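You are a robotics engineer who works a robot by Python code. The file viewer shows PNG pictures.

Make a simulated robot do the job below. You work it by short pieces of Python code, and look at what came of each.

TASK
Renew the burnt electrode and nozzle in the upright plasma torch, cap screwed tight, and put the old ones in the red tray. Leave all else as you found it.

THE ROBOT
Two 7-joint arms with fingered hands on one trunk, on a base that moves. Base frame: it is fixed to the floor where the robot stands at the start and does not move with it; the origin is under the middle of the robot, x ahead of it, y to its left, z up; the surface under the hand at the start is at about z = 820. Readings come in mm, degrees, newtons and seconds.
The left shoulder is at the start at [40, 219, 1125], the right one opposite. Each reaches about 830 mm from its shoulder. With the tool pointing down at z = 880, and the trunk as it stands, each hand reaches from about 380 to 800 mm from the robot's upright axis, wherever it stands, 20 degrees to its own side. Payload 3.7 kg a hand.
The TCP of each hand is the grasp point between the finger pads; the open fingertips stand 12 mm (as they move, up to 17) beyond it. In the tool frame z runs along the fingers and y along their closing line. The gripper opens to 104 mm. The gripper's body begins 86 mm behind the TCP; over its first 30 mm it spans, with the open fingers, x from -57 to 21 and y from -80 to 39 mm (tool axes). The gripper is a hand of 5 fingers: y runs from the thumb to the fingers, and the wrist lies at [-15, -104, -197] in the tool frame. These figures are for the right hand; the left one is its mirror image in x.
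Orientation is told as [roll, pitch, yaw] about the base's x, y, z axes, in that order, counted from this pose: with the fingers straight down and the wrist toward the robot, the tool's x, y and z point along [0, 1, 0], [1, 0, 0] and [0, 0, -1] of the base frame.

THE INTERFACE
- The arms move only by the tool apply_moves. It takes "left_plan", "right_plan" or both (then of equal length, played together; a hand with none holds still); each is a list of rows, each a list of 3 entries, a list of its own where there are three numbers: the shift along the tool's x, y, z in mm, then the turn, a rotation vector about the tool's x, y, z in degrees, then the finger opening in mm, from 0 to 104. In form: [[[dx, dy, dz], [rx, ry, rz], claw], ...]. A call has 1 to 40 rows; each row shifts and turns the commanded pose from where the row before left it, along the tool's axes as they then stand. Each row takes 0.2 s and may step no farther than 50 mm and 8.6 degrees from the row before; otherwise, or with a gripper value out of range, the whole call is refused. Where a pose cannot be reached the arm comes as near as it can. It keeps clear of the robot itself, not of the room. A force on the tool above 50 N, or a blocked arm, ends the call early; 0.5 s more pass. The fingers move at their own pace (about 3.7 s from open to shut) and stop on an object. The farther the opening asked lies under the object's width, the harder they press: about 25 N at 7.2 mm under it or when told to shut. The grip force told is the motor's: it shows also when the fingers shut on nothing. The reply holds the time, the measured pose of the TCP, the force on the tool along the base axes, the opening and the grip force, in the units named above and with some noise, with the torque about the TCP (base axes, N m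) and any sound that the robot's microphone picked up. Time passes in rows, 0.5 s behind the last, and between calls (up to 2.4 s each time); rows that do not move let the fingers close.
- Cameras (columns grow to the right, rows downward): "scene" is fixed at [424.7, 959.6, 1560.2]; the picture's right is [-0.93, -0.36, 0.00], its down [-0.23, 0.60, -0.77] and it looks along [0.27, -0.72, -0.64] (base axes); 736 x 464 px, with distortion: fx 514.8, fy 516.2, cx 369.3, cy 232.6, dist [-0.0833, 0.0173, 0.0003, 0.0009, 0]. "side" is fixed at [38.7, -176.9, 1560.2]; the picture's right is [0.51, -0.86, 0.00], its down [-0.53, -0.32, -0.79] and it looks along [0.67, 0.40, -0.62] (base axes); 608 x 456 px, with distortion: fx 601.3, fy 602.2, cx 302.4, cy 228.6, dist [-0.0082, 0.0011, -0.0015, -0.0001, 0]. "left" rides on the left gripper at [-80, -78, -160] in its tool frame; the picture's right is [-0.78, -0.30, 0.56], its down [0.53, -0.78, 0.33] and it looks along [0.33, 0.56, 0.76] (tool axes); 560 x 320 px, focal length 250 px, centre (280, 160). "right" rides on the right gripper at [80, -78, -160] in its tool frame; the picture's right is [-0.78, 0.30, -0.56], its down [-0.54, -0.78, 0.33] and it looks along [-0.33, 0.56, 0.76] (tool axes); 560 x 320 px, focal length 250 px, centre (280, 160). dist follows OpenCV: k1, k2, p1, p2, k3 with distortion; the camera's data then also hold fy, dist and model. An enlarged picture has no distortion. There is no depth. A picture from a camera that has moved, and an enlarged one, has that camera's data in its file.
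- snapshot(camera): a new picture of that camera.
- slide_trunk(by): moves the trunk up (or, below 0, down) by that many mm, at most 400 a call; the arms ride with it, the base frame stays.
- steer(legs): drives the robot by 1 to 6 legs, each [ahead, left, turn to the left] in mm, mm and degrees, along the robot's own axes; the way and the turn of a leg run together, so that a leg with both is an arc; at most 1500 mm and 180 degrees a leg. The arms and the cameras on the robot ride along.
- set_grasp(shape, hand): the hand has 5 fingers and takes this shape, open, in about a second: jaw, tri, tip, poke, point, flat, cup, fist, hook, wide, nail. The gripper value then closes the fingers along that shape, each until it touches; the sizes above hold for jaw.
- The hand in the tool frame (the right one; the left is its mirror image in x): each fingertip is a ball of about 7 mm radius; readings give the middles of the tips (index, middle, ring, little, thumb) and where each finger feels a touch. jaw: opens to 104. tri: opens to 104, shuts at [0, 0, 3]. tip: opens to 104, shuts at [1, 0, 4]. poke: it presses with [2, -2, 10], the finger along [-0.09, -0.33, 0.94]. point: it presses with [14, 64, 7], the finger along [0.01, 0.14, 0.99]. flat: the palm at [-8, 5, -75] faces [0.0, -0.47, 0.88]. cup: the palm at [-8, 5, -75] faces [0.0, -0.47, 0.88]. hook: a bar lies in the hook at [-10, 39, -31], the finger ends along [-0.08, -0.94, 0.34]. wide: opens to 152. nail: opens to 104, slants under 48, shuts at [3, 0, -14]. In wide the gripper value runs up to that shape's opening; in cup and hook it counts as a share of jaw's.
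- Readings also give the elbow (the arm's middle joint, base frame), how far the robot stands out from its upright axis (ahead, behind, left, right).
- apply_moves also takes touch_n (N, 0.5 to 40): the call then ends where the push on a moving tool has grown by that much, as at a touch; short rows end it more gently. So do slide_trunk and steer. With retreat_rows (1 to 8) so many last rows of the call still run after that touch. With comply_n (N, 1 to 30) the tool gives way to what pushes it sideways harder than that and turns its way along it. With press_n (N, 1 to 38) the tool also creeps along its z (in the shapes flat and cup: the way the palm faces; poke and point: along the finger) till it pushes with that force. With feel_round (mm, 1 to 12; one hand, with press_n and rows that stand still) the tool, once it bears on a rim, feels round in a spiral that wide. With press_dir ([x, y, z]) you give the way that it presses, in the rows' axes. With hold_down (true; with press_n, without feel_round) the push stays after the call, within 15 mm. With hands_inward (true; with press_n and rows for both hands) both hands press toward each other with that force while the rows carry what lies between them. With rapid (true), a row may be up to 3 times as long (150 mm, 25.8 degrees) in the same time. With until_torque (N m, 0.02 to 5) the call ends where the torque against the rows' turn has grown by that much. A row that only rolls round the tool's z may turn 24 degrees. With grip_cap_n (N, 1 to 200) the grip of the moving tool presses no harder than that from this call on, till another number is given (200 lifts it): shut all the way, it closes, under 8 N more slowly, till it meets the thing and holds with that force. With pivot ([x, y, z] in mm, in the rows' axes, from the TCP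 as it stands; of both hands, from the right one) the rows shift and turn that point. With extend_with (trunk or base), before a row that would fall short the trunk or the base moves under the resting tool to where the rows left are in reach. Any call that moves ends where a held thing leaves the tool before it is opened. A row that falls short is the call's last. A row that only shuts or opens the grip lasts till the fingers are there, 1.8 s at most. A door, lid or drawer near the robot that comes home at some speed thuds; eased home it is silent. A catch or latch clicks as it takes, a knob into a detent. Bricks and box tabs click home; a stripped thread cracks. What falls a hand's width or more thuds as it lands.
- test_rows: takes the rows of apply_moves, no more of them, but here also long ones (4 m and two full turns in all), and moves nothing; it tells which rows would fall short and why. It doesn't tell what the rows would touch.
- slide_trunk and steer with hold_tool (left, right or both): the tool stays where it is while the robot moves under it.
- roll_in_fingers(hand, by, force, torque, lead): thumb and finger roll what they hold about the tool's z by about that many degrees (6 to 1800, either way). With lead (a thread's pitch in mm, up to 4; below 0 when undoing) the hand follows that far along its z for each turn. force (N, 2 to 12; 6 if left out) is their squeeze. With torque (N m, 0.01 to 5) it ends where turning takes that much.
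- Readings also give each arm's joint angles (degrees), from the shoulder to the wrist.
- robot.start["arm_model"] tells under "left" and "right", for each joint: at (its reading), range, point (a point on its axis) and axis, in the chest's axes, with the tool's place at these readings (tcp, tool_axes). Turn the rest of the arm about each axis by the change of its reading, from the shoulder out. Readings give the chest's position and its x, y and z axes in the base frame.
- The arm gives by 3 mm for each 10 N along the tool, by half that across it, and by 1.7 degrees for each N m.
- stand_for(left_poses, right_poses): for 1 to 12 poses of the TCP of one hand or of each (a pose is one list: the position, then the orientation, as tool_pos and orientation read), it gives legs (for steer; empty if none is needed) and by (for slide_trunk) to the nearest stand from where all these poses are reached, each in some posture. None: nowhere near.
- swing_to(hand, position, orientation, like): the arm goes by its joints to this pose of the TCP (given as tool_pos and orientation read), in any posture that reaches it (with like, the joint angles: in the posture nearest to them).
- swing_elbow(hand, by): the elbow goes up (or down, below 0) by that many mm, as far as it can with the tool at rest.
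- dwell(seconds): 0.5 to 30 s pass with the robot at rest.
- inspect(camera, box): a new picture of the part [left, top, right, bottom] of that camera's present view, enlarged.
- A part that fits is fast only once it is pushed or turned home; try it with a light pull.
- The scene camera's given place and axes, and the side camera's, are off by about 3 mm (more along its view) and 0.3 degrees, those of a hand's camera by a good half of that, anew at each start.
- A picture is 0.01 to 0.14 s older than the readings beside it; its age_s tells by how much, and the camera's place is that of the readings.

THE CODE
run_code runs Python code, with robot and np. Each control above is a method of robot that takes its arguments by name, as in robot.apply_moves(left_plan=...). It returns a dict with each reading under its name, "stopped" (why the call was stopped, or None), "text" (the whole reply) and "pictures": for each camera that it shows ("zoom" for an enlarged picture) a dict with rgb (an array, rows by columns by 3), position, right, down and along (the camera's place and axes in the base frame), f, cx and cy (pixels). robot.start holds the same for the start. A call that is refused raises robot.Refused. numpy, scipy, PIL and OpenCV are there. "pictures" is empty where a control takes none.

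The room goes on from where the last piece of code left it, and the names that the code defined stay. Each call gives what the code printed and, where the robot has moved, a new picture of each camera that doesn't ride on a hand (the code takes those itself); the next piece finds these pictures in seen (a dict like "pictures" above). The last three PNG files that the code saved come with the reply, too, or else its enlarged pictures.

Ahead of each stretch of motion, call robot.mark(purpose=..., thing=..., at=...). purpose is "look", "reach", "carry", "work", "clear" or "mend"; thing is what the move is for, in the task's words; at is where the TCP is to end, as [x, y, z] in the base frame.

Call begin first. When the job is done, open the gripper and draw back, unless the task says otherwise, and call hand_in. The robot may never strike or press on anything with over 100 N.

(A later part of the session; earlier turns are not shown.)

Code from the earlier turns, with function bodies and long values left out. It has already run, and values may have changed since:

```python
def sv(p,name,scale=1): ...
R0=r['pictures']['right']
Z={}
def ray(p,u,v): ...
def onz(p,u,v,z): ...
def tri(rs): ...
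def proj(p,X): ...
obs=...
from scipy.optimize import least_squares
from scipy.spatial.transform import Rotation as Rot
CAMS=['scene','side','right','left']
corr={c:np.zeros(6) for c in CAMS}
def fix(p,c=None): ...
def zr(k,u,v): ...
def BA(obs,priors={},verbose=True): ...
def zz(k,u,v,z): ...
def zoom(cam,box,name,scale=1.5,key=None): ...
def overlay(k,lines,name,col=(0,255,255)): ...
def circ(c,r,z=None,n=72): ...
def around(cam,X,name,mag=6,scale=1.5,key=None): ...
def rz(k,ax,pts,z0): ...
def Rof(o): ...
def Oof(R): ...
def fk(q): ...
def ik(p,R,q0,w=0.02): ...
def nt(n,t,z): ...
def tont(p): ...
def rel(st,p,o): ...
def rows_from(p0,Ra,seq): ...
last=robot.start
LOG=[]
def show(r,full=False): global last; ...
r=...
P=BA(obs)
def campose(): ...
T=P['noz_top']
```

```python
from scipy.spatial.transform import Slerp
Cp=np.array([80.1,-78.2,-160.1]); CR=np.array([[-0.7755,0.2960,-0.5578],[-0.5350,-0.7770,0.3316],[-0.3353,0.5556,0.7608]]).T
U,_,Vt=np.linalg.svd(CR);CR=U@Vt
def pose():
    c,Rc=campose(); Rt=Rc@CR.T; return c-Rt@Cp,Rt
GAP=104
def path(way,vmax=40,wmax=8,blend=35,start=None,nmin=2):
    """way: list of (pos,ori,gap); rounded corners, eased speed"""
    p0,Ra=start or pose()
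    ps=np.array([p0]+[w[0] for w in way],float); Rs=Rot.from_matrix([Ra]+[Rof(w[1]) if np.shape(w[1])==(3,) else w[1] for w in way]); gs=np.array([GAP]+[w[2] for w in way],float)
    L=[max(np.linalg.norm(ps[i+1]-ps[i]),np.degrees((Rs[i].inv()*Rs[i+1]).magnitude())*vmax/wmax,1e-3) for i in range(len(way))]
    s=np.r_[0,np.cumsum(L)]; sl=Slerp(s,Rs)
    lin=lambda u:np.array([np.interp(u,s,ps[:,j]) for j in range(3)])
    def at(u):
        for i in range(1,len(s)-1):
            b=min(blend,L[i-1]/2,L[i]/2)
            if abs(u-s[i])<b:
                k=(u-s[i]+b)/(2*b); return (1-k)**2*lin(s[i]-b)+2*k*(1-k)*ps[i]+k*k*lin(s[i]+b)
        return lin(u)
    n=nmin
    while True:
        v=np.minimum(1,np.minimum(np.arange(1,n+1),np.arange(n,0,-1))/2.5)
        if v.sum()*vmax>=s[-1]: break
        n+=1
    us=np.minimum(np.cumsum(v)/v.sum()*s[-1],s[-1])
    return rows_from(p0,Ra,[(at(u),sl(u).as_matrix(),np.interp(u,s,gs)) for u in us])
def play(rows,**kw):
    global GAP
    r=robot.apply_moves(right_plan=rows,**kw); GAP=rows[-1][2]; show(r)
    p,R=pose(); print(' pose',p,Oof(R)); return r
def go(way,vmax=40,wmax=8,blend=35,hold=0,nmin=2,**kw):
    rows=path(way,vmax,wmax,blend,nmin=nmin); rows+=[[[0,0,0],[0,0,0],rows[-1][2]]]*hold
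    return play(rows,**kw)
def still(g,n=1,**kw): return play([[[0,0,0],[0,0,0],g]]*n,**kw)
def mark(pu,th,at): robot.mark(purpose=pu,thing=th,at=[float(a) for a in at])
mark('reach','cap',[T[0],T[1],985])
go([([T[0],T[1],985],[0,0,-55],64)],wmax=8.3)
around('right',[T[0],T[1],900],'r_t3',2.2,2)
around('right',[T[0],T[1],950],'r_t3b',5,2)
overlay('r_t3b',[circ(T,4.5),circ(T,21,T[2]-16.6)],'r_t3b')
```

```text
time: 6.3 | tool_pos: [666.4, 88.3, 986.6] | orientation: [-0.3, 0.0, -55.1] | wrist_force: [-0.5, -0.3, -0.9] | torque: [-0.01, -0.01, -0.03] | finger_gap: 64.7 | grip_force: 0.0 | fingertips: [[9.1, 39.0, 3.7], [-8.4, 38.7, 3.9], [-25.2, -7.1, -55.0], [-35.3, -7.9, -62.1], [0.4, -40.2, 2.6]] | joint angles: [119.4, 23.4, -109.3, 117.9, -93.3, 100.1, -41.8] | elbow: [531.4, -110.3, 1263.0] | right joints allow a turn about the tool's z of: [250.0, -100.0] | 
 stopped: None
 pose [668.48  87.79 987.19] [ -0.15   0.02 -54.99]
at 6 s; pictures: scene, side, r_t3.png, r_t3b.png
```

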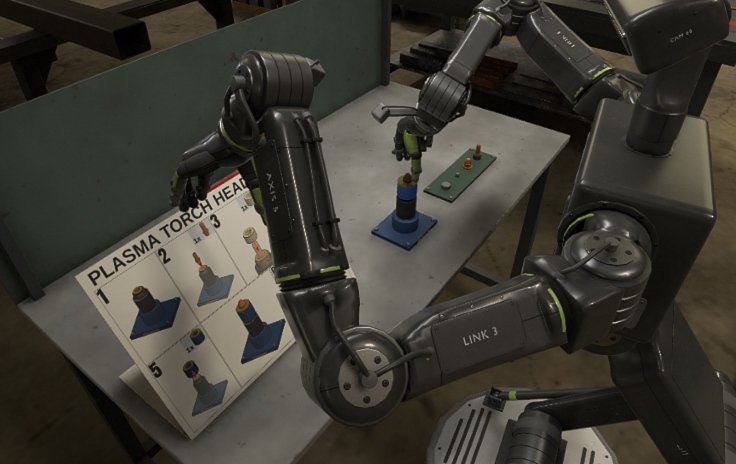

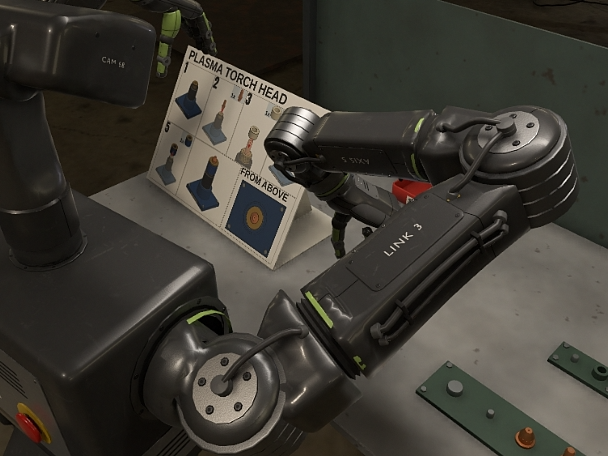

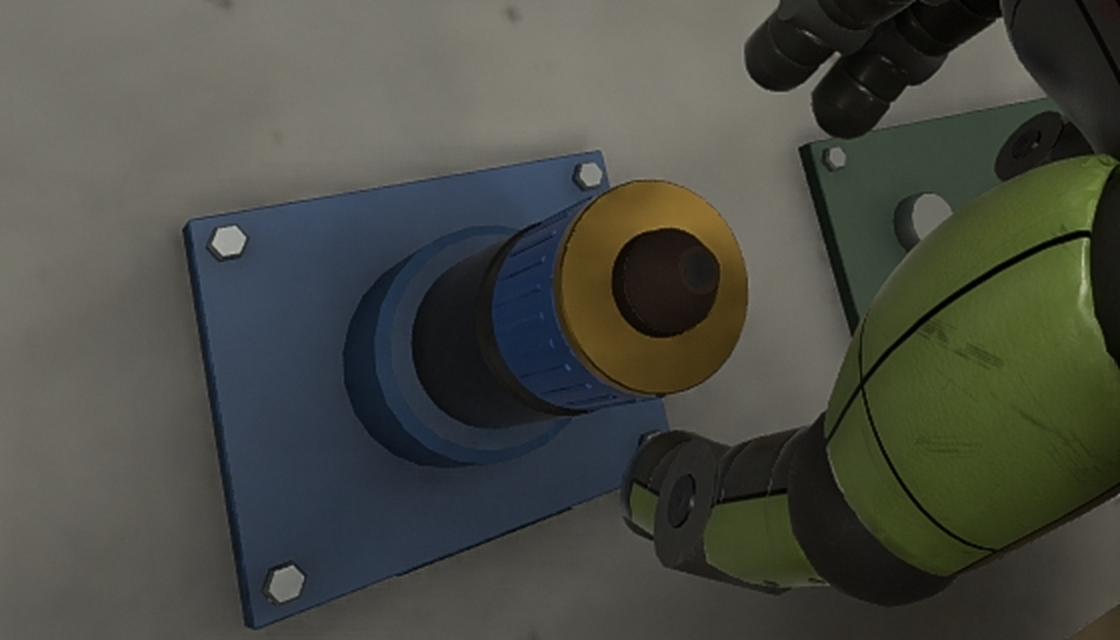

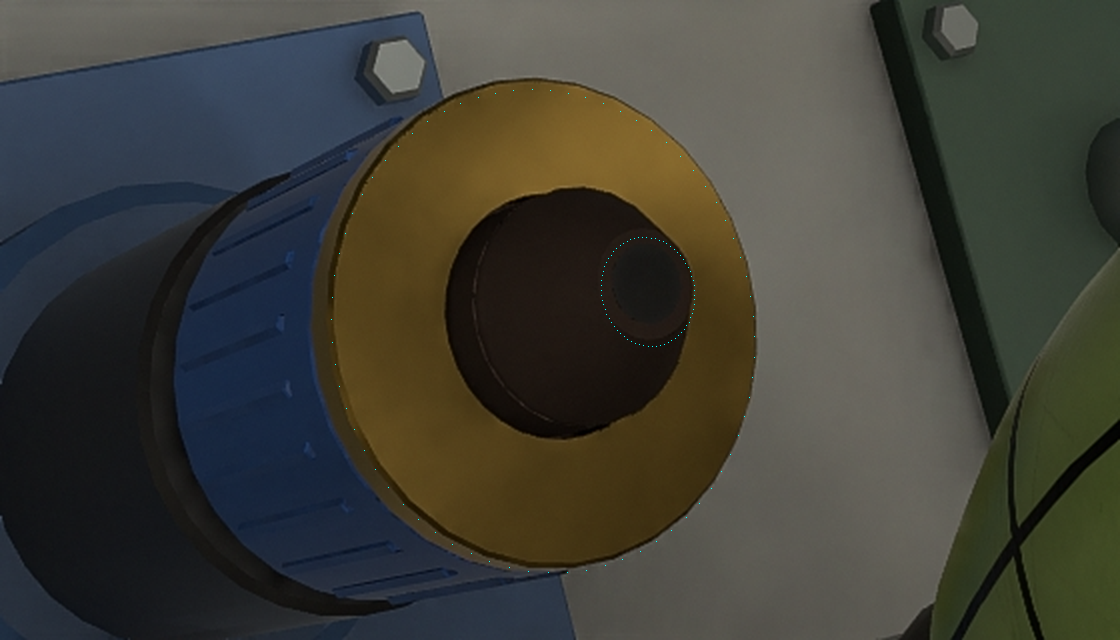

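```python
for i in range(4):
    p,R=pose(); print(p,Oof(R))
print(Z['r_t3']['position'],Z['r_t3b']['position'],campose()[0])
print(last['chest position'],last['robot x, y, heading'],last['chest axes'])
obs['noz_top'].append(('r_t3b',648,284)); obs['bA'].append(('r_t3',286,581)); obs['bC'].append(('r_t3b',397,67)); obs['bD'].append(('r_t3',229,241)); obs['pA'].append(('r_t3b',957,29))
P=BA(obs)
```

```text
[668.48  87.79 987.19] [ -0.15   0.02 -54.99]
[668.48  87.79 987.19] [ -0.15   0.02 -54.99]
[668.48  87.79 987.19] [ -0.15   0.02 -54.99]
[668.48  87.79 987.19] [ -0.15   0.02 -54.99]
[ 689.6  198.  1147.1] [ 689.6  198.  1147.1] [ 689.6  198.  1147.1]
[261.7, 244.1, 1125.8] [254.8, 241.7, -5.2] [[0.9961, -0.0884, -0.002], [0.0884, 0.9961, -0.0011], [0.0021, 0.0009, 1.0]]
{'scene': array([-0.03, -1.96,  5.88, -0.03,  0.24,  0.18]), 'side': array([-0.15,  3.81, -1.66,  0.04,  0.14,  0.02]), 'right': array([ 0.06, -0.61,  1.45,  0.13,  0.3 ,  0.26]), 'left': array([-0.71, -0.58, -1.85, -0.02,  0.07,  0.11])} 25.774585520458206
noz_top [667.64  87.24 965.9 ] [0.08, 0.03, 0.31, 0.29, 0.29, 0.31]
bA [641.27 148.65 832.81] [0.14, 0.19, 0.15, 0.18, 0.35, 0.45]
bB [613.63  48.3  832.91] [0.1, 0.26, 0.25, 0.07, 0.21]
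bC [694.76  26.21 833.04] [0.2, 0.21, 0.22, 0.29]
capPeg [619.08 -91.03 836.82] [0.14, 0.1, 0.13]
ringPeg [ 603.14 -148.88  836.72] [0.07, 0.19, 0.24]
newnoz [ 588.24 -201.55  852.36] [0.04, 0.1, 0.11]
newel [ 573.68 -254.45  869.19] [0.19, 0.27, 0.4]
pA [658.07 -68.47 830.95] [0.46, 0.09, 0.47, 0.77]
pB [596.42 -51.58 830.45] [0.15, 0.15]
pC [ 596.07 -293.85  830.28] [0.05, 0.05]
pD [ 534.4  -276.77  830.45] [0.11, 0.11]
sp [ 767.36 -230.34  836.99] [0.29, 0.29]
bD [722.54 126.4  832.6 ] [0.17, 0.18, 0.21, 0.41]
lab1 [1018.82  156.33  845.88] [0.36, 0.19, 0.15, 0.11]
lab2 [1019.89  156.53  825.2 ] [0.05, 0.19, 0.32, 0.08]
lab3 [999.55  89.   845.94] [0.07, 0.18, 0.15, 0.22]
lab4 [999.38  88.92 826.11] [0.33, 0.24, 0.26, 0.09]
at 6 s; pictures: none, as the robot has not moved
```

```python
PN={}
def pkey(p): return tuple(np.round(p['position'],1))
def noisefix(p,e):
    R=np.stack([p['right'],p['down'],p['along']],1); U,_,Vt=np.linalg.svd(R);R=U@Vt
    Rt=R@CR.T; tcp=np.array(p['position'])-Rt@Cp if p['cam']=='right' else np.array(p['position'])
    dR=Rot.from_rotvec(np.radians(e[3:])).as_matrix()
    q=dict(p); q['position']=tcp+e[:3]+dR@(p['position']-tcp); q['right'],q['down'],q['along']=(dR@R).T
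    return q
def BA(obs,priors={},verbose=True):
    names=list(obs)
    X0=[tri([zr(*a) for a in obs[n]])[0] for n in names]
    keys=sorted({pkey(Z[a[0]]) for n in names for a in obs[n] if Z[a[0]]['cam'] in('right','left')})
    sig={'scene':[2.5,2.5,4,.25,.25,.25],'side':[2.5,2.5,4,.25,.25,.25],'right':[1.5,1.5,2.4,.17,.17,.17],'left':[1.5,1.5,2.4,.17,.17,.17]}
    m=24+6*len(keys)
    def res(x):
        C={c:x[6*i:6*i+6] for i,c in enumerate(CAMS)}; E=dict(zip(keys,x[24:m].reshape(-1,6)))
        X=x[m:].reshape(-1,3); r=[]
        for c in CAMS: r+=list(C[c]/np.array(sig[c]))
        for e in E.values(): r+=list(e/np.array([.5,.5,.5,.08,.08,.08]))
        F={}
        for n,Xn in zip(names,X):
            for k,u,v in obs[n]:
                if k not in F:
                    p=Z[k]
                    if pkey(p) in E: p=noisefix(p,E[pkey(p)])
                    F[k]=fix(p,C[p['cam']])
                p=F[k]; s=p['scale']; dist=(Xn-p['position'])@p['along']
                r+=list((proj(p,Xn)-[(u+.5)/s-.5,(v+.5)/s-.5])*dist/p['f']/0.25)
        XX=dict(zip(names,X))
        for g in (['bA','bB','bC','bD'],['pA','pB','pC','pD'],['capPeg','ringPeg','sp']):
            z=np.array([XX[n][2] for n in g]); r+=list((z-z.mean())/0.1)
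        r+=list((XX['noz_top']-sum(XX[n] for n in ['bA','bB','bC','bD'])/4)[:2]/0.2)
        return np.array(r)
    s=least_squares(res,np.r_[np.concatenate([corr[c] for c in CAMS]),np.zeros(m-24),np.ravel(X0)])
    for i,c in enumerate(CAMS): corr[c]=s.x[6*i:6*i+6]
    PN.update(zip(keys,s.x[24:m].reshape(-1,6)))
    P={n:x for n,x in zip(names,s.x[m:].reshape(-1,3))}
    if verbose:
        print(corr,s.cost); print(list(PN.values())); print(P)
    return P
P=BA(obs); T=P['noz_top']
def tcp():
    p,R=pose(); R2=Rof(last['right_orientation'])
    return (p+np.array(last['right_tool_pos']))/2, Rot.from_matrix([R,R2]).mean().as_matrix()
def go(way,vmax=40,wmax=8,blend=35,hold=0,nmin=2,start=None,**kw):
    rows=path(way,vmax,wmax,blend,start=start or tcp(),nmin=nmin); rows+=[[[0,0,0],[0,0,0],rows[-1][2]]]*hold
    return play(rows,**kw)
p,R=pose(); e=PN[pkey(Z['r_t3'])]; print('best',p+e[:3],tcp()[0])
```

```text
{'scene': array([ 0.86, -1.02,  6.54, -0.01,  0.19, -0.  ]), 'side': array([ 1.09,  3.33, -1.58, -0.  ,  0.02, -0.1 ]), 'right': array([-0.08, -0.86,  1.88,  0.12,  0.21,  0.1 ]), 'left': array([-1.25, -0.6 , -1.77, -0.1 ,  0.08,  0.06])} 29.133881167247388
[array([ 0.29,  0.04,  0.75, -0.07, -0.07,  0.02]), array([ 0.05,  0.05,  0.16, -0.  ,  0.03, -0.  ]), array([-0.11,  0.17,  0.19,  0.07, -0.03, -0.07]), array([-0.17, -0.06, -0.97,  0.03,  0.05,  0.03])]
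{'noz_top': array([667.81,  87.88, 965.67]), 'bA': array([641.03, 149.08, 832.72]), 'bB': array([613.63,  48.71, 832.75]), 'bC': array([694.85,  26.82, 832.74]), 'capPeg': array([619.55, -90.68, 836.82]), 'ringPeg': array([ 603.76, -148.58,  836.82]), 'newnoz': array([ 589.07, -201.31,  852.43]), 'newel': array([ 574.69, -254.27,  869.3 ]), 'pA': array([658.57, -67.93, 830.58]), 'pB': array([596.76, -51.26, 830.56]), 'pC': array([ 597.11, -293.61,  830.55]), 'pD': array([ 535.46, -276.88,  830.57]), 'sp': array([ 768.3 , -229.7 ,  836.83]), 'bD': array([722.18, 127.13, 832.72]), 'lab1': array([1017.56,  157.53,  846.26]), 'lab2': array([1018.65,  157.73,  825.57]), 'lab3': array([998.55,  90.26, 846.24]), 'lab4': array([998.4 ,  90.17, 826.41])}
best [668.31  87.73 986.22] [667.44  88.05 986.89]
at 6 s; pictures: none, as the robot has not moved
```

```python
mark('reach','cap',[T[0],T[1],934.5])
go([([T[0],T[1],934.5],[0,0,-70],52)],vmax=20)
still(34,1,grip_cap_n=25)
around('right',[T[0],T[1],935],'r_a',3,2)
around('scene',[T[0],T[1],935],'s_a',8)
```

```text
time: 7.6 | tool_pos: [666.6, 87.5, 932.6] | orientation: [0.3, -0.1, -70.0] | wrist_force: [0.1, 0.0, 0.0] | torque: [0.05, 0.0, 0.02] | finger_gap: 51.7 | grip_force: 0.1 | fingertips: [[9.3, 33.0, 3.9], [-9.5, 32.7, 3.5], [-25.2, -7.1, -55.0], [-36.1, -7.6, -61.7], [-0.6, -33.8, 2.4]] | joint angles: [114.2, 18.1, -114.9, 113.3, -91.3, 99.5, -25.9] | elbow: [554.2, -88.7, 1242.0] | right joints allow a turn about the tool's z of: [230.0, -120.0] | 
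 stopped: None
 pose [667.29  86.75 932.65] [  0.4   -0.15 -70.04]
time: 9.1 | tool_pos: [666.4, 87.8, 933.3] | orientation: [0.3, -0.1, -69.9] | wrist_force: [-0.5, 3.1, -0.4] | mean force: [-0.25, 1.07, -0.04] | torque: [-0.02, -0.03, 0.02] | finger_gap: 34.8 | grip_force: 8.7 | fingertips: [[8.6, 23.8, 3.6], [-7.9, 22.5, 2.6], [-23.8, -6.9, -60.7], [-36.7, -7.3, -67.0], [0.4, -25.4, 3.0]] | touch: [[7.6, 18.5, 3.8], [-6.5, 17.2, 2.8], -, -, [1.6, -20.6, 3.6]] | joint angles: [114.2, 18.2, -114.8, 113.5, -91.3, 99.4, -25.9] | elbow: [554.0, -84.0, 1246.3] | right joints allow a turn about the tool's z of: [230.0, -120.0] | 
 stopped: None
 pose [666.79  87.32 932.19] [  0.46  -0.09 -69.88]
at 9 s; pictures: scene, side, r_a.png, s_a.png
```

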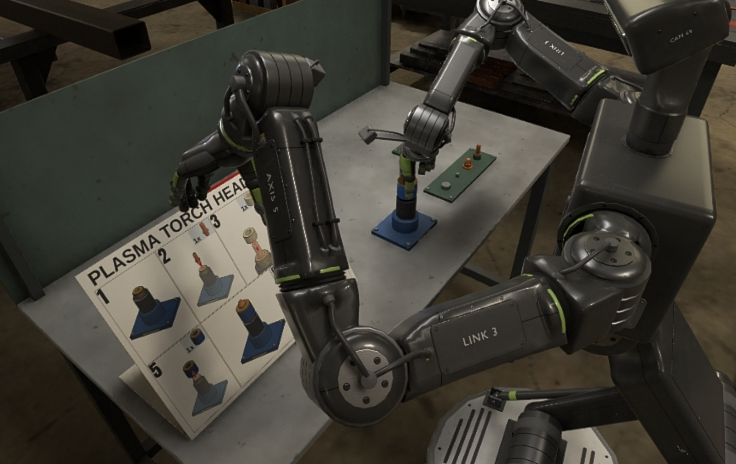

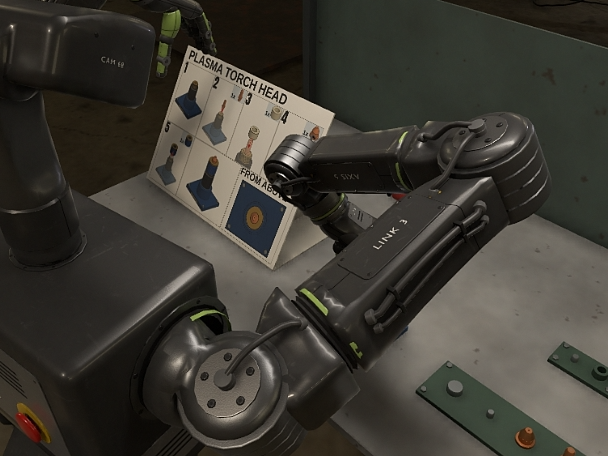

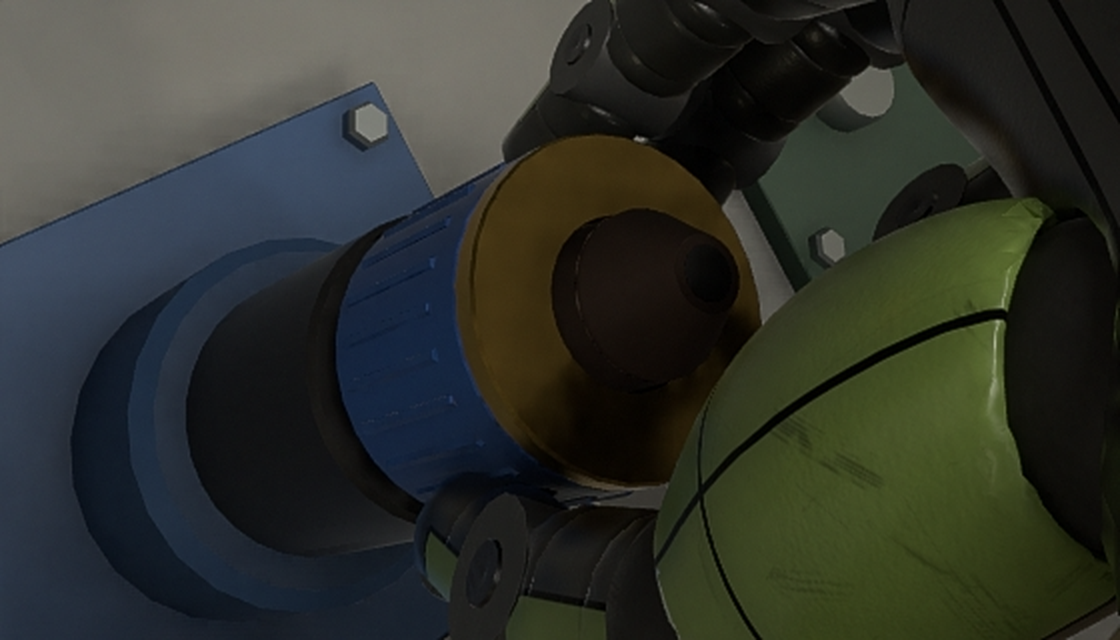

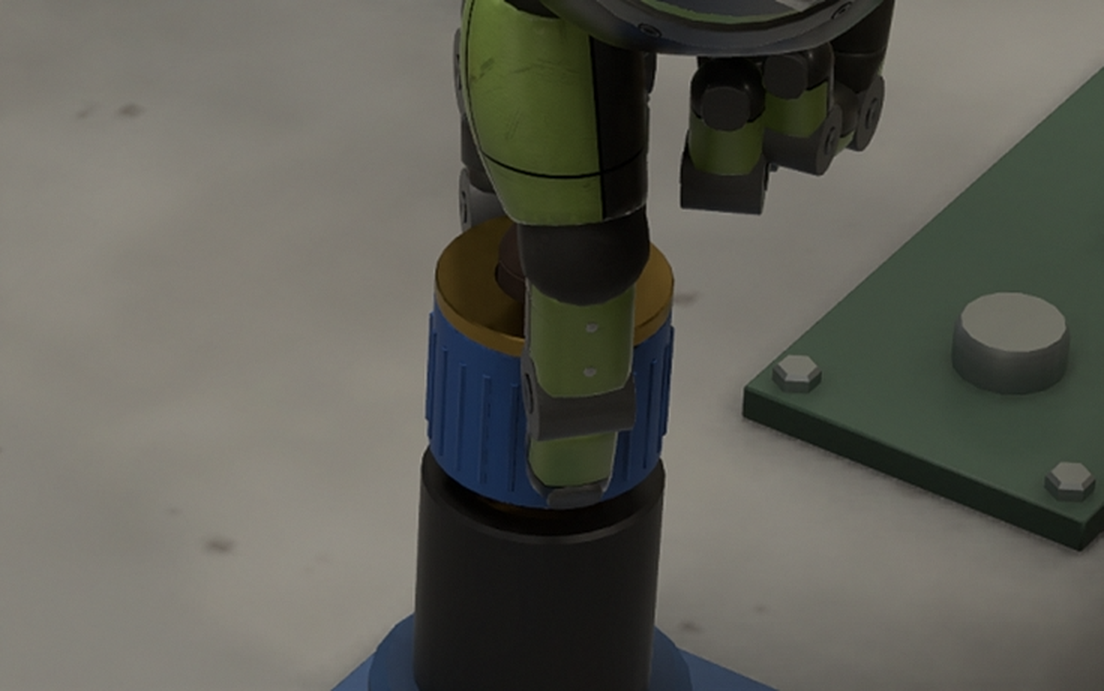

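```python
def tool_of(k):
    p=Z[k]; R=np.stack([p['right'],p['down'],p['along']],1);U,_,Vt=np.linalg.svd(R);Rt=U@Vt@CR.T
    return np.array(p['position'])-Rt@Cp,Rt
def intool(k,X):
    p,R=tool_of(k); return R.T@(np.array(X)-p)
X=zz('r_a',707,273,T[2]); print(X,intool('r_a',X),intool('r_a',[X[0],X[1],930]))
mark('work','cap',[T[0],T[1],934])
rows=[[[0,0,0],[0,0,0],27]]+[[[0,0,-a/360*2.5],[0,0,-a],27] for a in (4,8,12,16,16,16,16,16,11,5)]
play(rows,pivot=[0.7,-0.3,0])
around('right',[T[0],T[1],935],'r_b',3,2)
around('scene',[T[0],T[1],935],'s_b',8)
```

```text
[667.65  89.01 965.67] [  1.66  -1.23 -33.47] [ 1.37 -1.29  2.19]
time: 11.9 | tool_pos: [670.4, 88.3, 934.1] | orientation: [-0.4, -0.5, 50.6] | wrist_force: [2.3, 1.1, -0.3] | torque: [0.0, 0.02, -0.04] | finger_gap: 32.1 | grip_force: 18.7 | fingertips: [[8.6, 23.8, 3.6], [-9.5, 23.6, 4.3], [-25.3, -4.3, -65.1], [-36.9, -5.5, -70.5], [0.3, -25.4, 3.3]] | touch: [[8.2, 19.8, 4.1], [-7.8, 19.0, 3.5], -, -, [0.0, -20.0, 2.5]] | joint angles: [119.3, 51.3, -124.0, 122.1, -89.4, 35.2, -165.9] | elbow: [446.1, -230.2, 1220.7] | right joints allow a turn about the tool's z of: [350.0, 0.0] | 
 stopped: None
 pose [668.59  88.78 933.84] [-0.34 -0.41 50.55]
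at 12 s; pictures: scene, side, r_b.png, s_b.png
```

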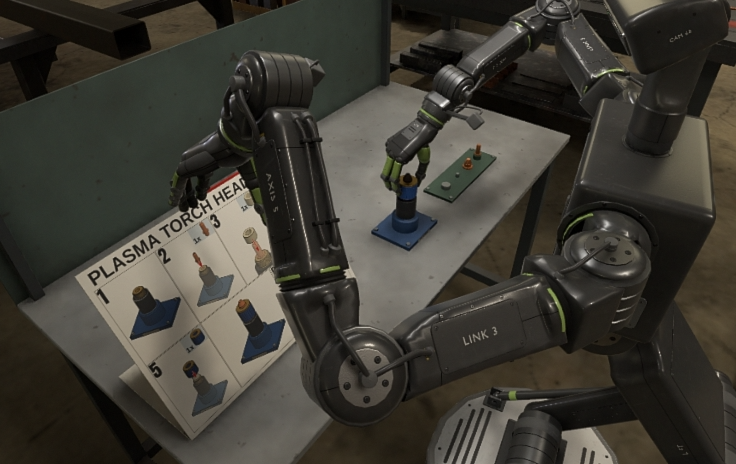

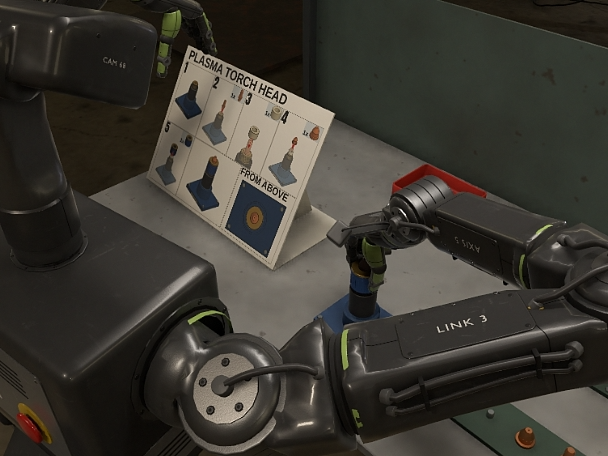

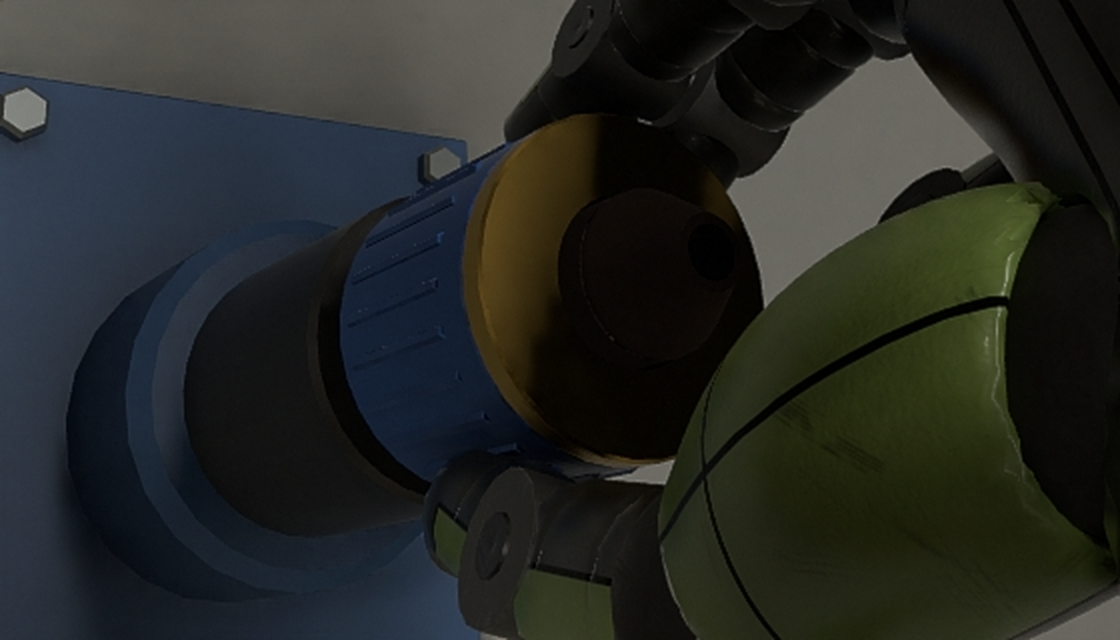

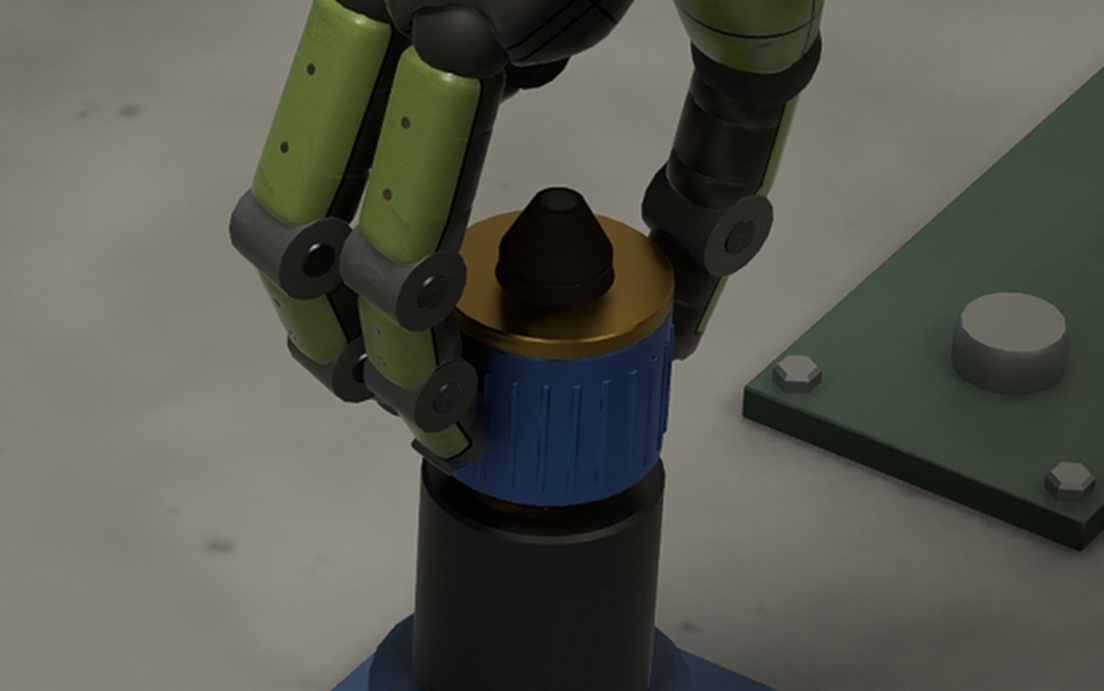

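```python
from scipy.ndimage import map_coordinates
def sample(k,X):
    p=fix(Z[k]); uv=proj(p,X); im=p['rgb'].astype(float)
    return np.stack([map_coordinates(im[...,c],[uv[...,1],uv[...,0]],order=1) for c in range(3)],-1)
def capz(k,angs=range(50,85,2)):
    zs=np.arange(908,930,0.05); a=np.radians(list(angs))
    X=np.stack(np.broadcast_arrays(T[0]+21.1*np.cos(a)[:,None],T[1]+21.1*np.sin(a)[:,None],zs[None]),-1)
    c=sample(k,X); b=np.clip(c[...,2]-c[...,0],0,None).mean(0); return round(float(zs[np.argmax(b>0.45*b.max())]),2)
print(capz('s_torch'),capz('s_a'),capz('s_torch',range(95,130,2)),capz('s_b',range(95,130,2)))
prof=np.array([6,14,20,20,20,20,14,6.])
def turn_rows(p0,Ra,p1,yaw1,gaps,prof=prof):
    sl=Slerp([0,1],Rot.from_matrix([Ra,Rof([0,0,yaw1])])); us=np.minimum(np.cumsum(prof)/prof.sum(),1)
    return [(p0+(np.array(p1)-p0)*u,sl(u).as_matrix(),g) for u,g in zip(us,np.broadcast_to(gaps,len(us)))]
def undo_stroke(z,y0=-70,y1=48,up=1.8):
    p0,Ra=tcp(); A=np.array([T[0]-.5,T[1],z]); B=np.array([T[0]+.3,T[1],z+up])
    seq=[(p0,Ra,48)]+turn_rows(p0,Ra,A,y0,48)+[(A,Rof([0,0,y0]),29)]+turn_rows(A,Rof([0,0,y0]),B,y1,29)+[(B,Rof([0,0,y1]),29)]*2
    mark('work','cap',B)
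    return play(rows_from(p0,Ra,seq))
undo_stroke(935)
around('scene',[T[0],T[1],935],'s_b',8); print(capz('s_b',range(95,130,2)))
```

```text
914.7 914.65 914.9 915.25
time: 17.8 | tool_pos: [668.9, 86.1, 937.2] | orientation: [-0.1, -0.3, 47.6] | wrist_force: [8.5, 1.0, -3.7] | mean force: [7.96, 0.28, -3.05] | torque: [-0.02, -0.02, -0.07] | finger_gap: 32.2 | grip_force: 10.3 | fingertips: [[9.5, 25.3, 4.1], [-8.7, 24.5, 3.9], [-24.6, -4.1, -66.1], [-37.5, -6.5, -69.9], [-0.4, -23.6, 3.0]] | touch: [[7.9, 20.9, 4.2], [-7.5, 18.7, 4.3], -, -, [0.7, -18.2, 3.2]] | joint angles: [118.8, 52.1, -122.4, 123.3, -92.4, 37.2, -160.6] | elbow: [443.8, -236.0, 1216.0] | right joints allow a turn about the tool's z of: [340.0, 0.0] | 
 stopped: None
 pose [668.63  88.05 937.49] [ 0.08 -0.44 47.63]
915.8
at 18 s; pictures: scene, side, s_b.png
```

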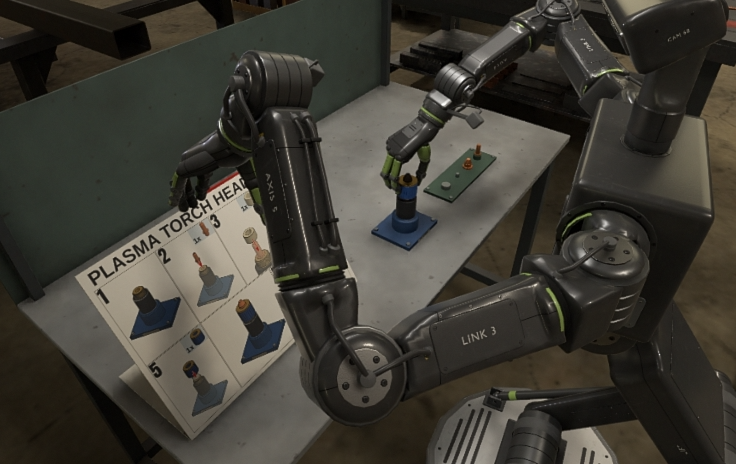

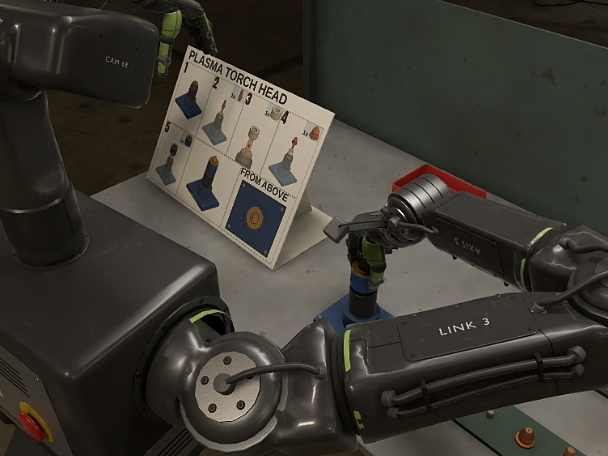

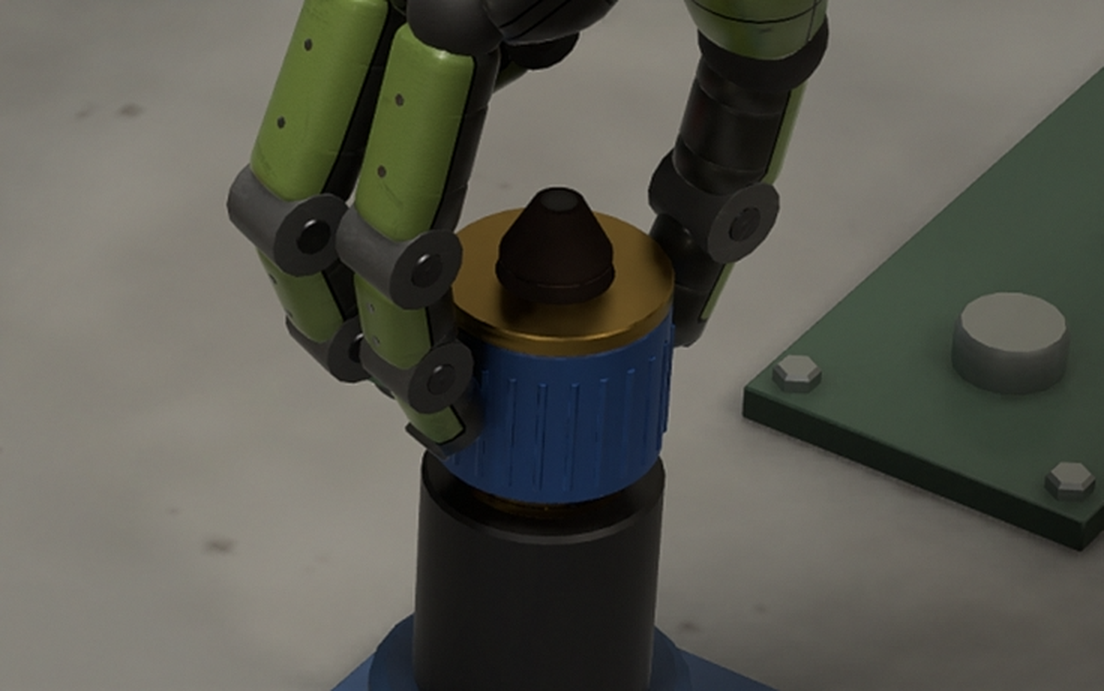

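```python
PIV=[1.1,-0.3,0]
def stroke_rows(fixw=(0,0,0),back=118,fwd=118,down=1.5,up=2.0,g=28,go_=48):
    R=tcp()[1]; d=R.T@np.array(fixw,float); pr=prof/prof.sum()
    rows=[[[0,0,0],[0,0,0],go_]]
    for i,k in enumerate(pr): rows.append([[float(d[0]) if i==0 else 0,float(d[1]) if i==0 else 0,float(down*k)],[0,0,float(back*k)],go_])
    rows.append([[0,0,0],[0,0,0],g])
    for k in pr: rows.append([[0,0,float(-up*k)],[0,0,float(-fwd*k)],g])
    return rows+[[[0,0,0],[0,0,0],g]]*2
mark('work','cap',[T[0],T[1],938])
play(stroke_rows((1.9,0,0),down=2.0),pivot=PIV)
around('scene',[T[0],T[1],935],'s_b',8); print(capz('s_b',range(95,130,2)))
```

```text
time: 25.2 | tool_pos: [670.8, 87.5, 937.2] | orientation: [-0.1, -0.2, 47.3] | wrist_force: [5.0, 1.1, -4.1] | mean force: [4.62, 1.09, -4.27] | torque: [0.05, 0.0, -0.08] | finger_gap: 32.4 | grip_force: 15.0 | fingertips: [[9.0, 23.4, 4.0], [-8.0, 22.8, 4.2], [-25.4, -4.4, -65.4], [-37.5, -6.5, -69.9], [0.4, -24.9, 2.3]] | touch: [[7.4, 19.5, 4.7], [-7.0, 18.2, 3.9], -, -, [0.0, -20.1, 3.1]] | joint angles: [118.8, 51.6, -122.6, 123.0, -92.7, 37.0, -160.0] | elbow: [446.3, -230.4, 1218.1] | right joints allow a turn about the tool's z of: [340.0, 0.0] | 
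 stopped: None
 pose [670.43  86.86 937.25] [-0.12 -0.2  47.47]
916.35
at 25 s; pictures: scene, side, s_b.png
```

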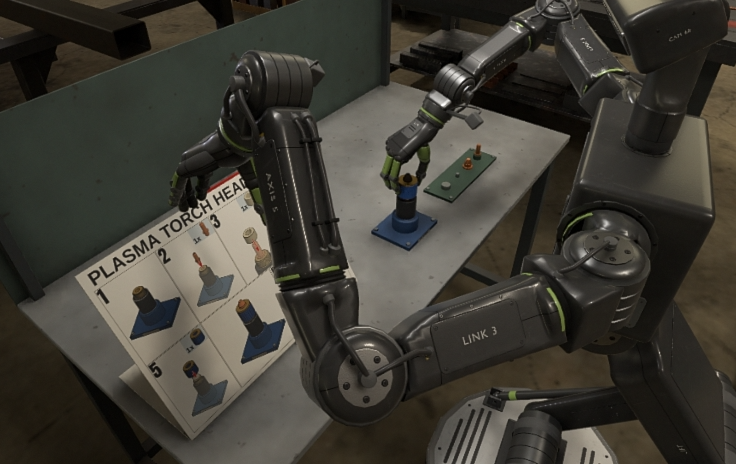

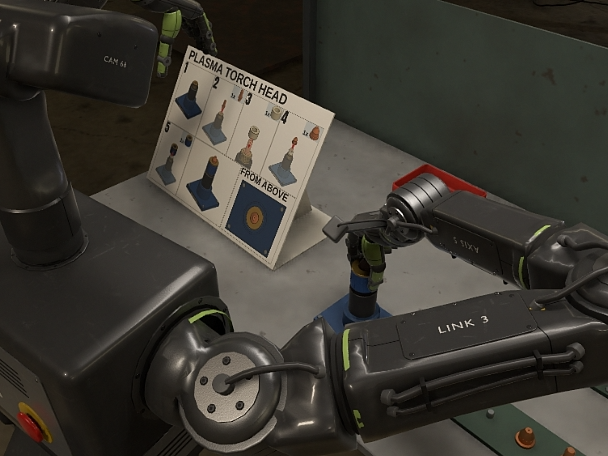

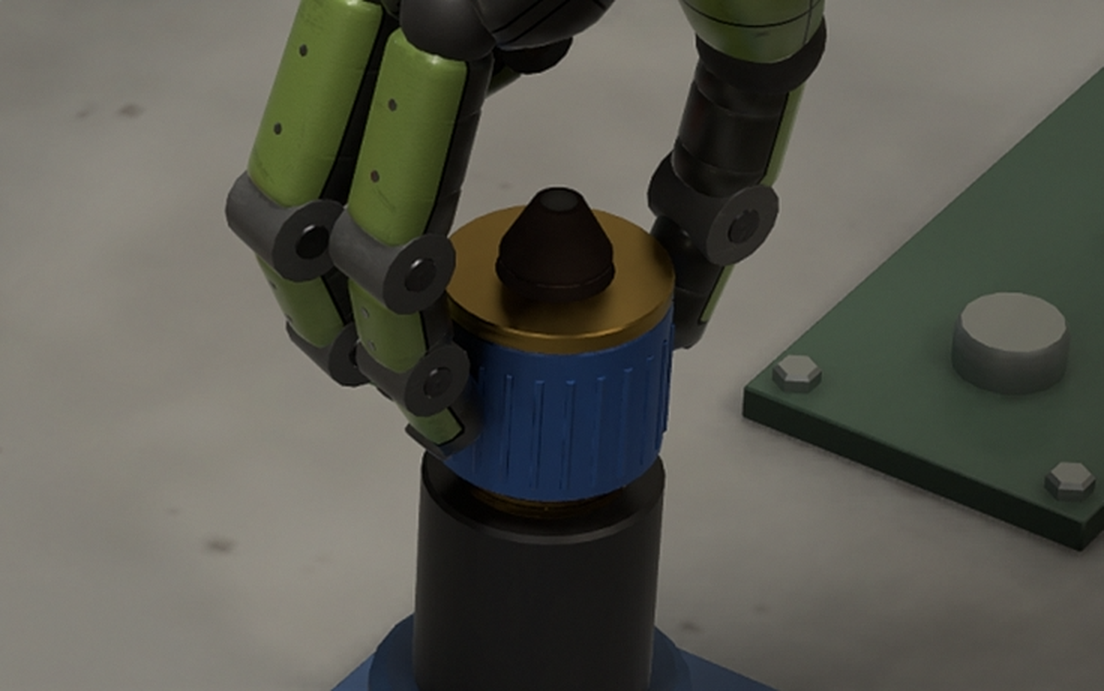

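```python
def bright(k,g=0.55,name=None):
    p=Z[k]; q=dict(p); q['rgb']=255*(p['rgb']/255.)**g; sv(q,(name or k)+'.png',p['scale'])
around('right',[T[0],T[1],935],'r_b',3,2); bright('r_b')
play(stroke_rows((1.0,0.3,0),down=1.8),pivot=PIV)
around('scene',[T[0],T[1],935],'s_b',8); print(capz('s_b',range(95,130,2)))
around('right',[T[0],T[1],935],'r_c',3,2); bright('r_c')
```

```text
time: 32.4 | tool_pos: [670.8, 87.3, 936.9] | orientation: [-0.1, 0.2, 47.7] | wrist_force: [2.3, 3.1, -2.5] | mean force: [2.53, 2.79, -2.27] | torque: [-0.04, -0.01, -0.03] | finger_gap: 32.5 | grip_force: 15.8 | fingertips: [[9.0, 23.4, 4.0], [-8.4, 22.0, 4.0], [-24.6, -3.8, -66.6], [-36.6, -5.8, -71.6], [0.4, -24.9, 2.3]] | touch: [[8.7, 20.6, 3.6], [-7.2, 17.7, 4.0], -, -, [0.2, -20.7, 3.0]] | joint angles: [119.3, 51.2, -123.5, 122.6, -91.9, 36.5, -160.7] | elbow: [447.1, -232.8, 1220.0] | right joints allow a turn about the tool's z of: [340.0, 0.0] | 
 stopped: None
 pose [671.29  87.17 937.28] [ 0.01 -0.07 47.58]
916.85
at 32 s; pictures: scene, side, r_b.png, s_b.png, r_c.png
```

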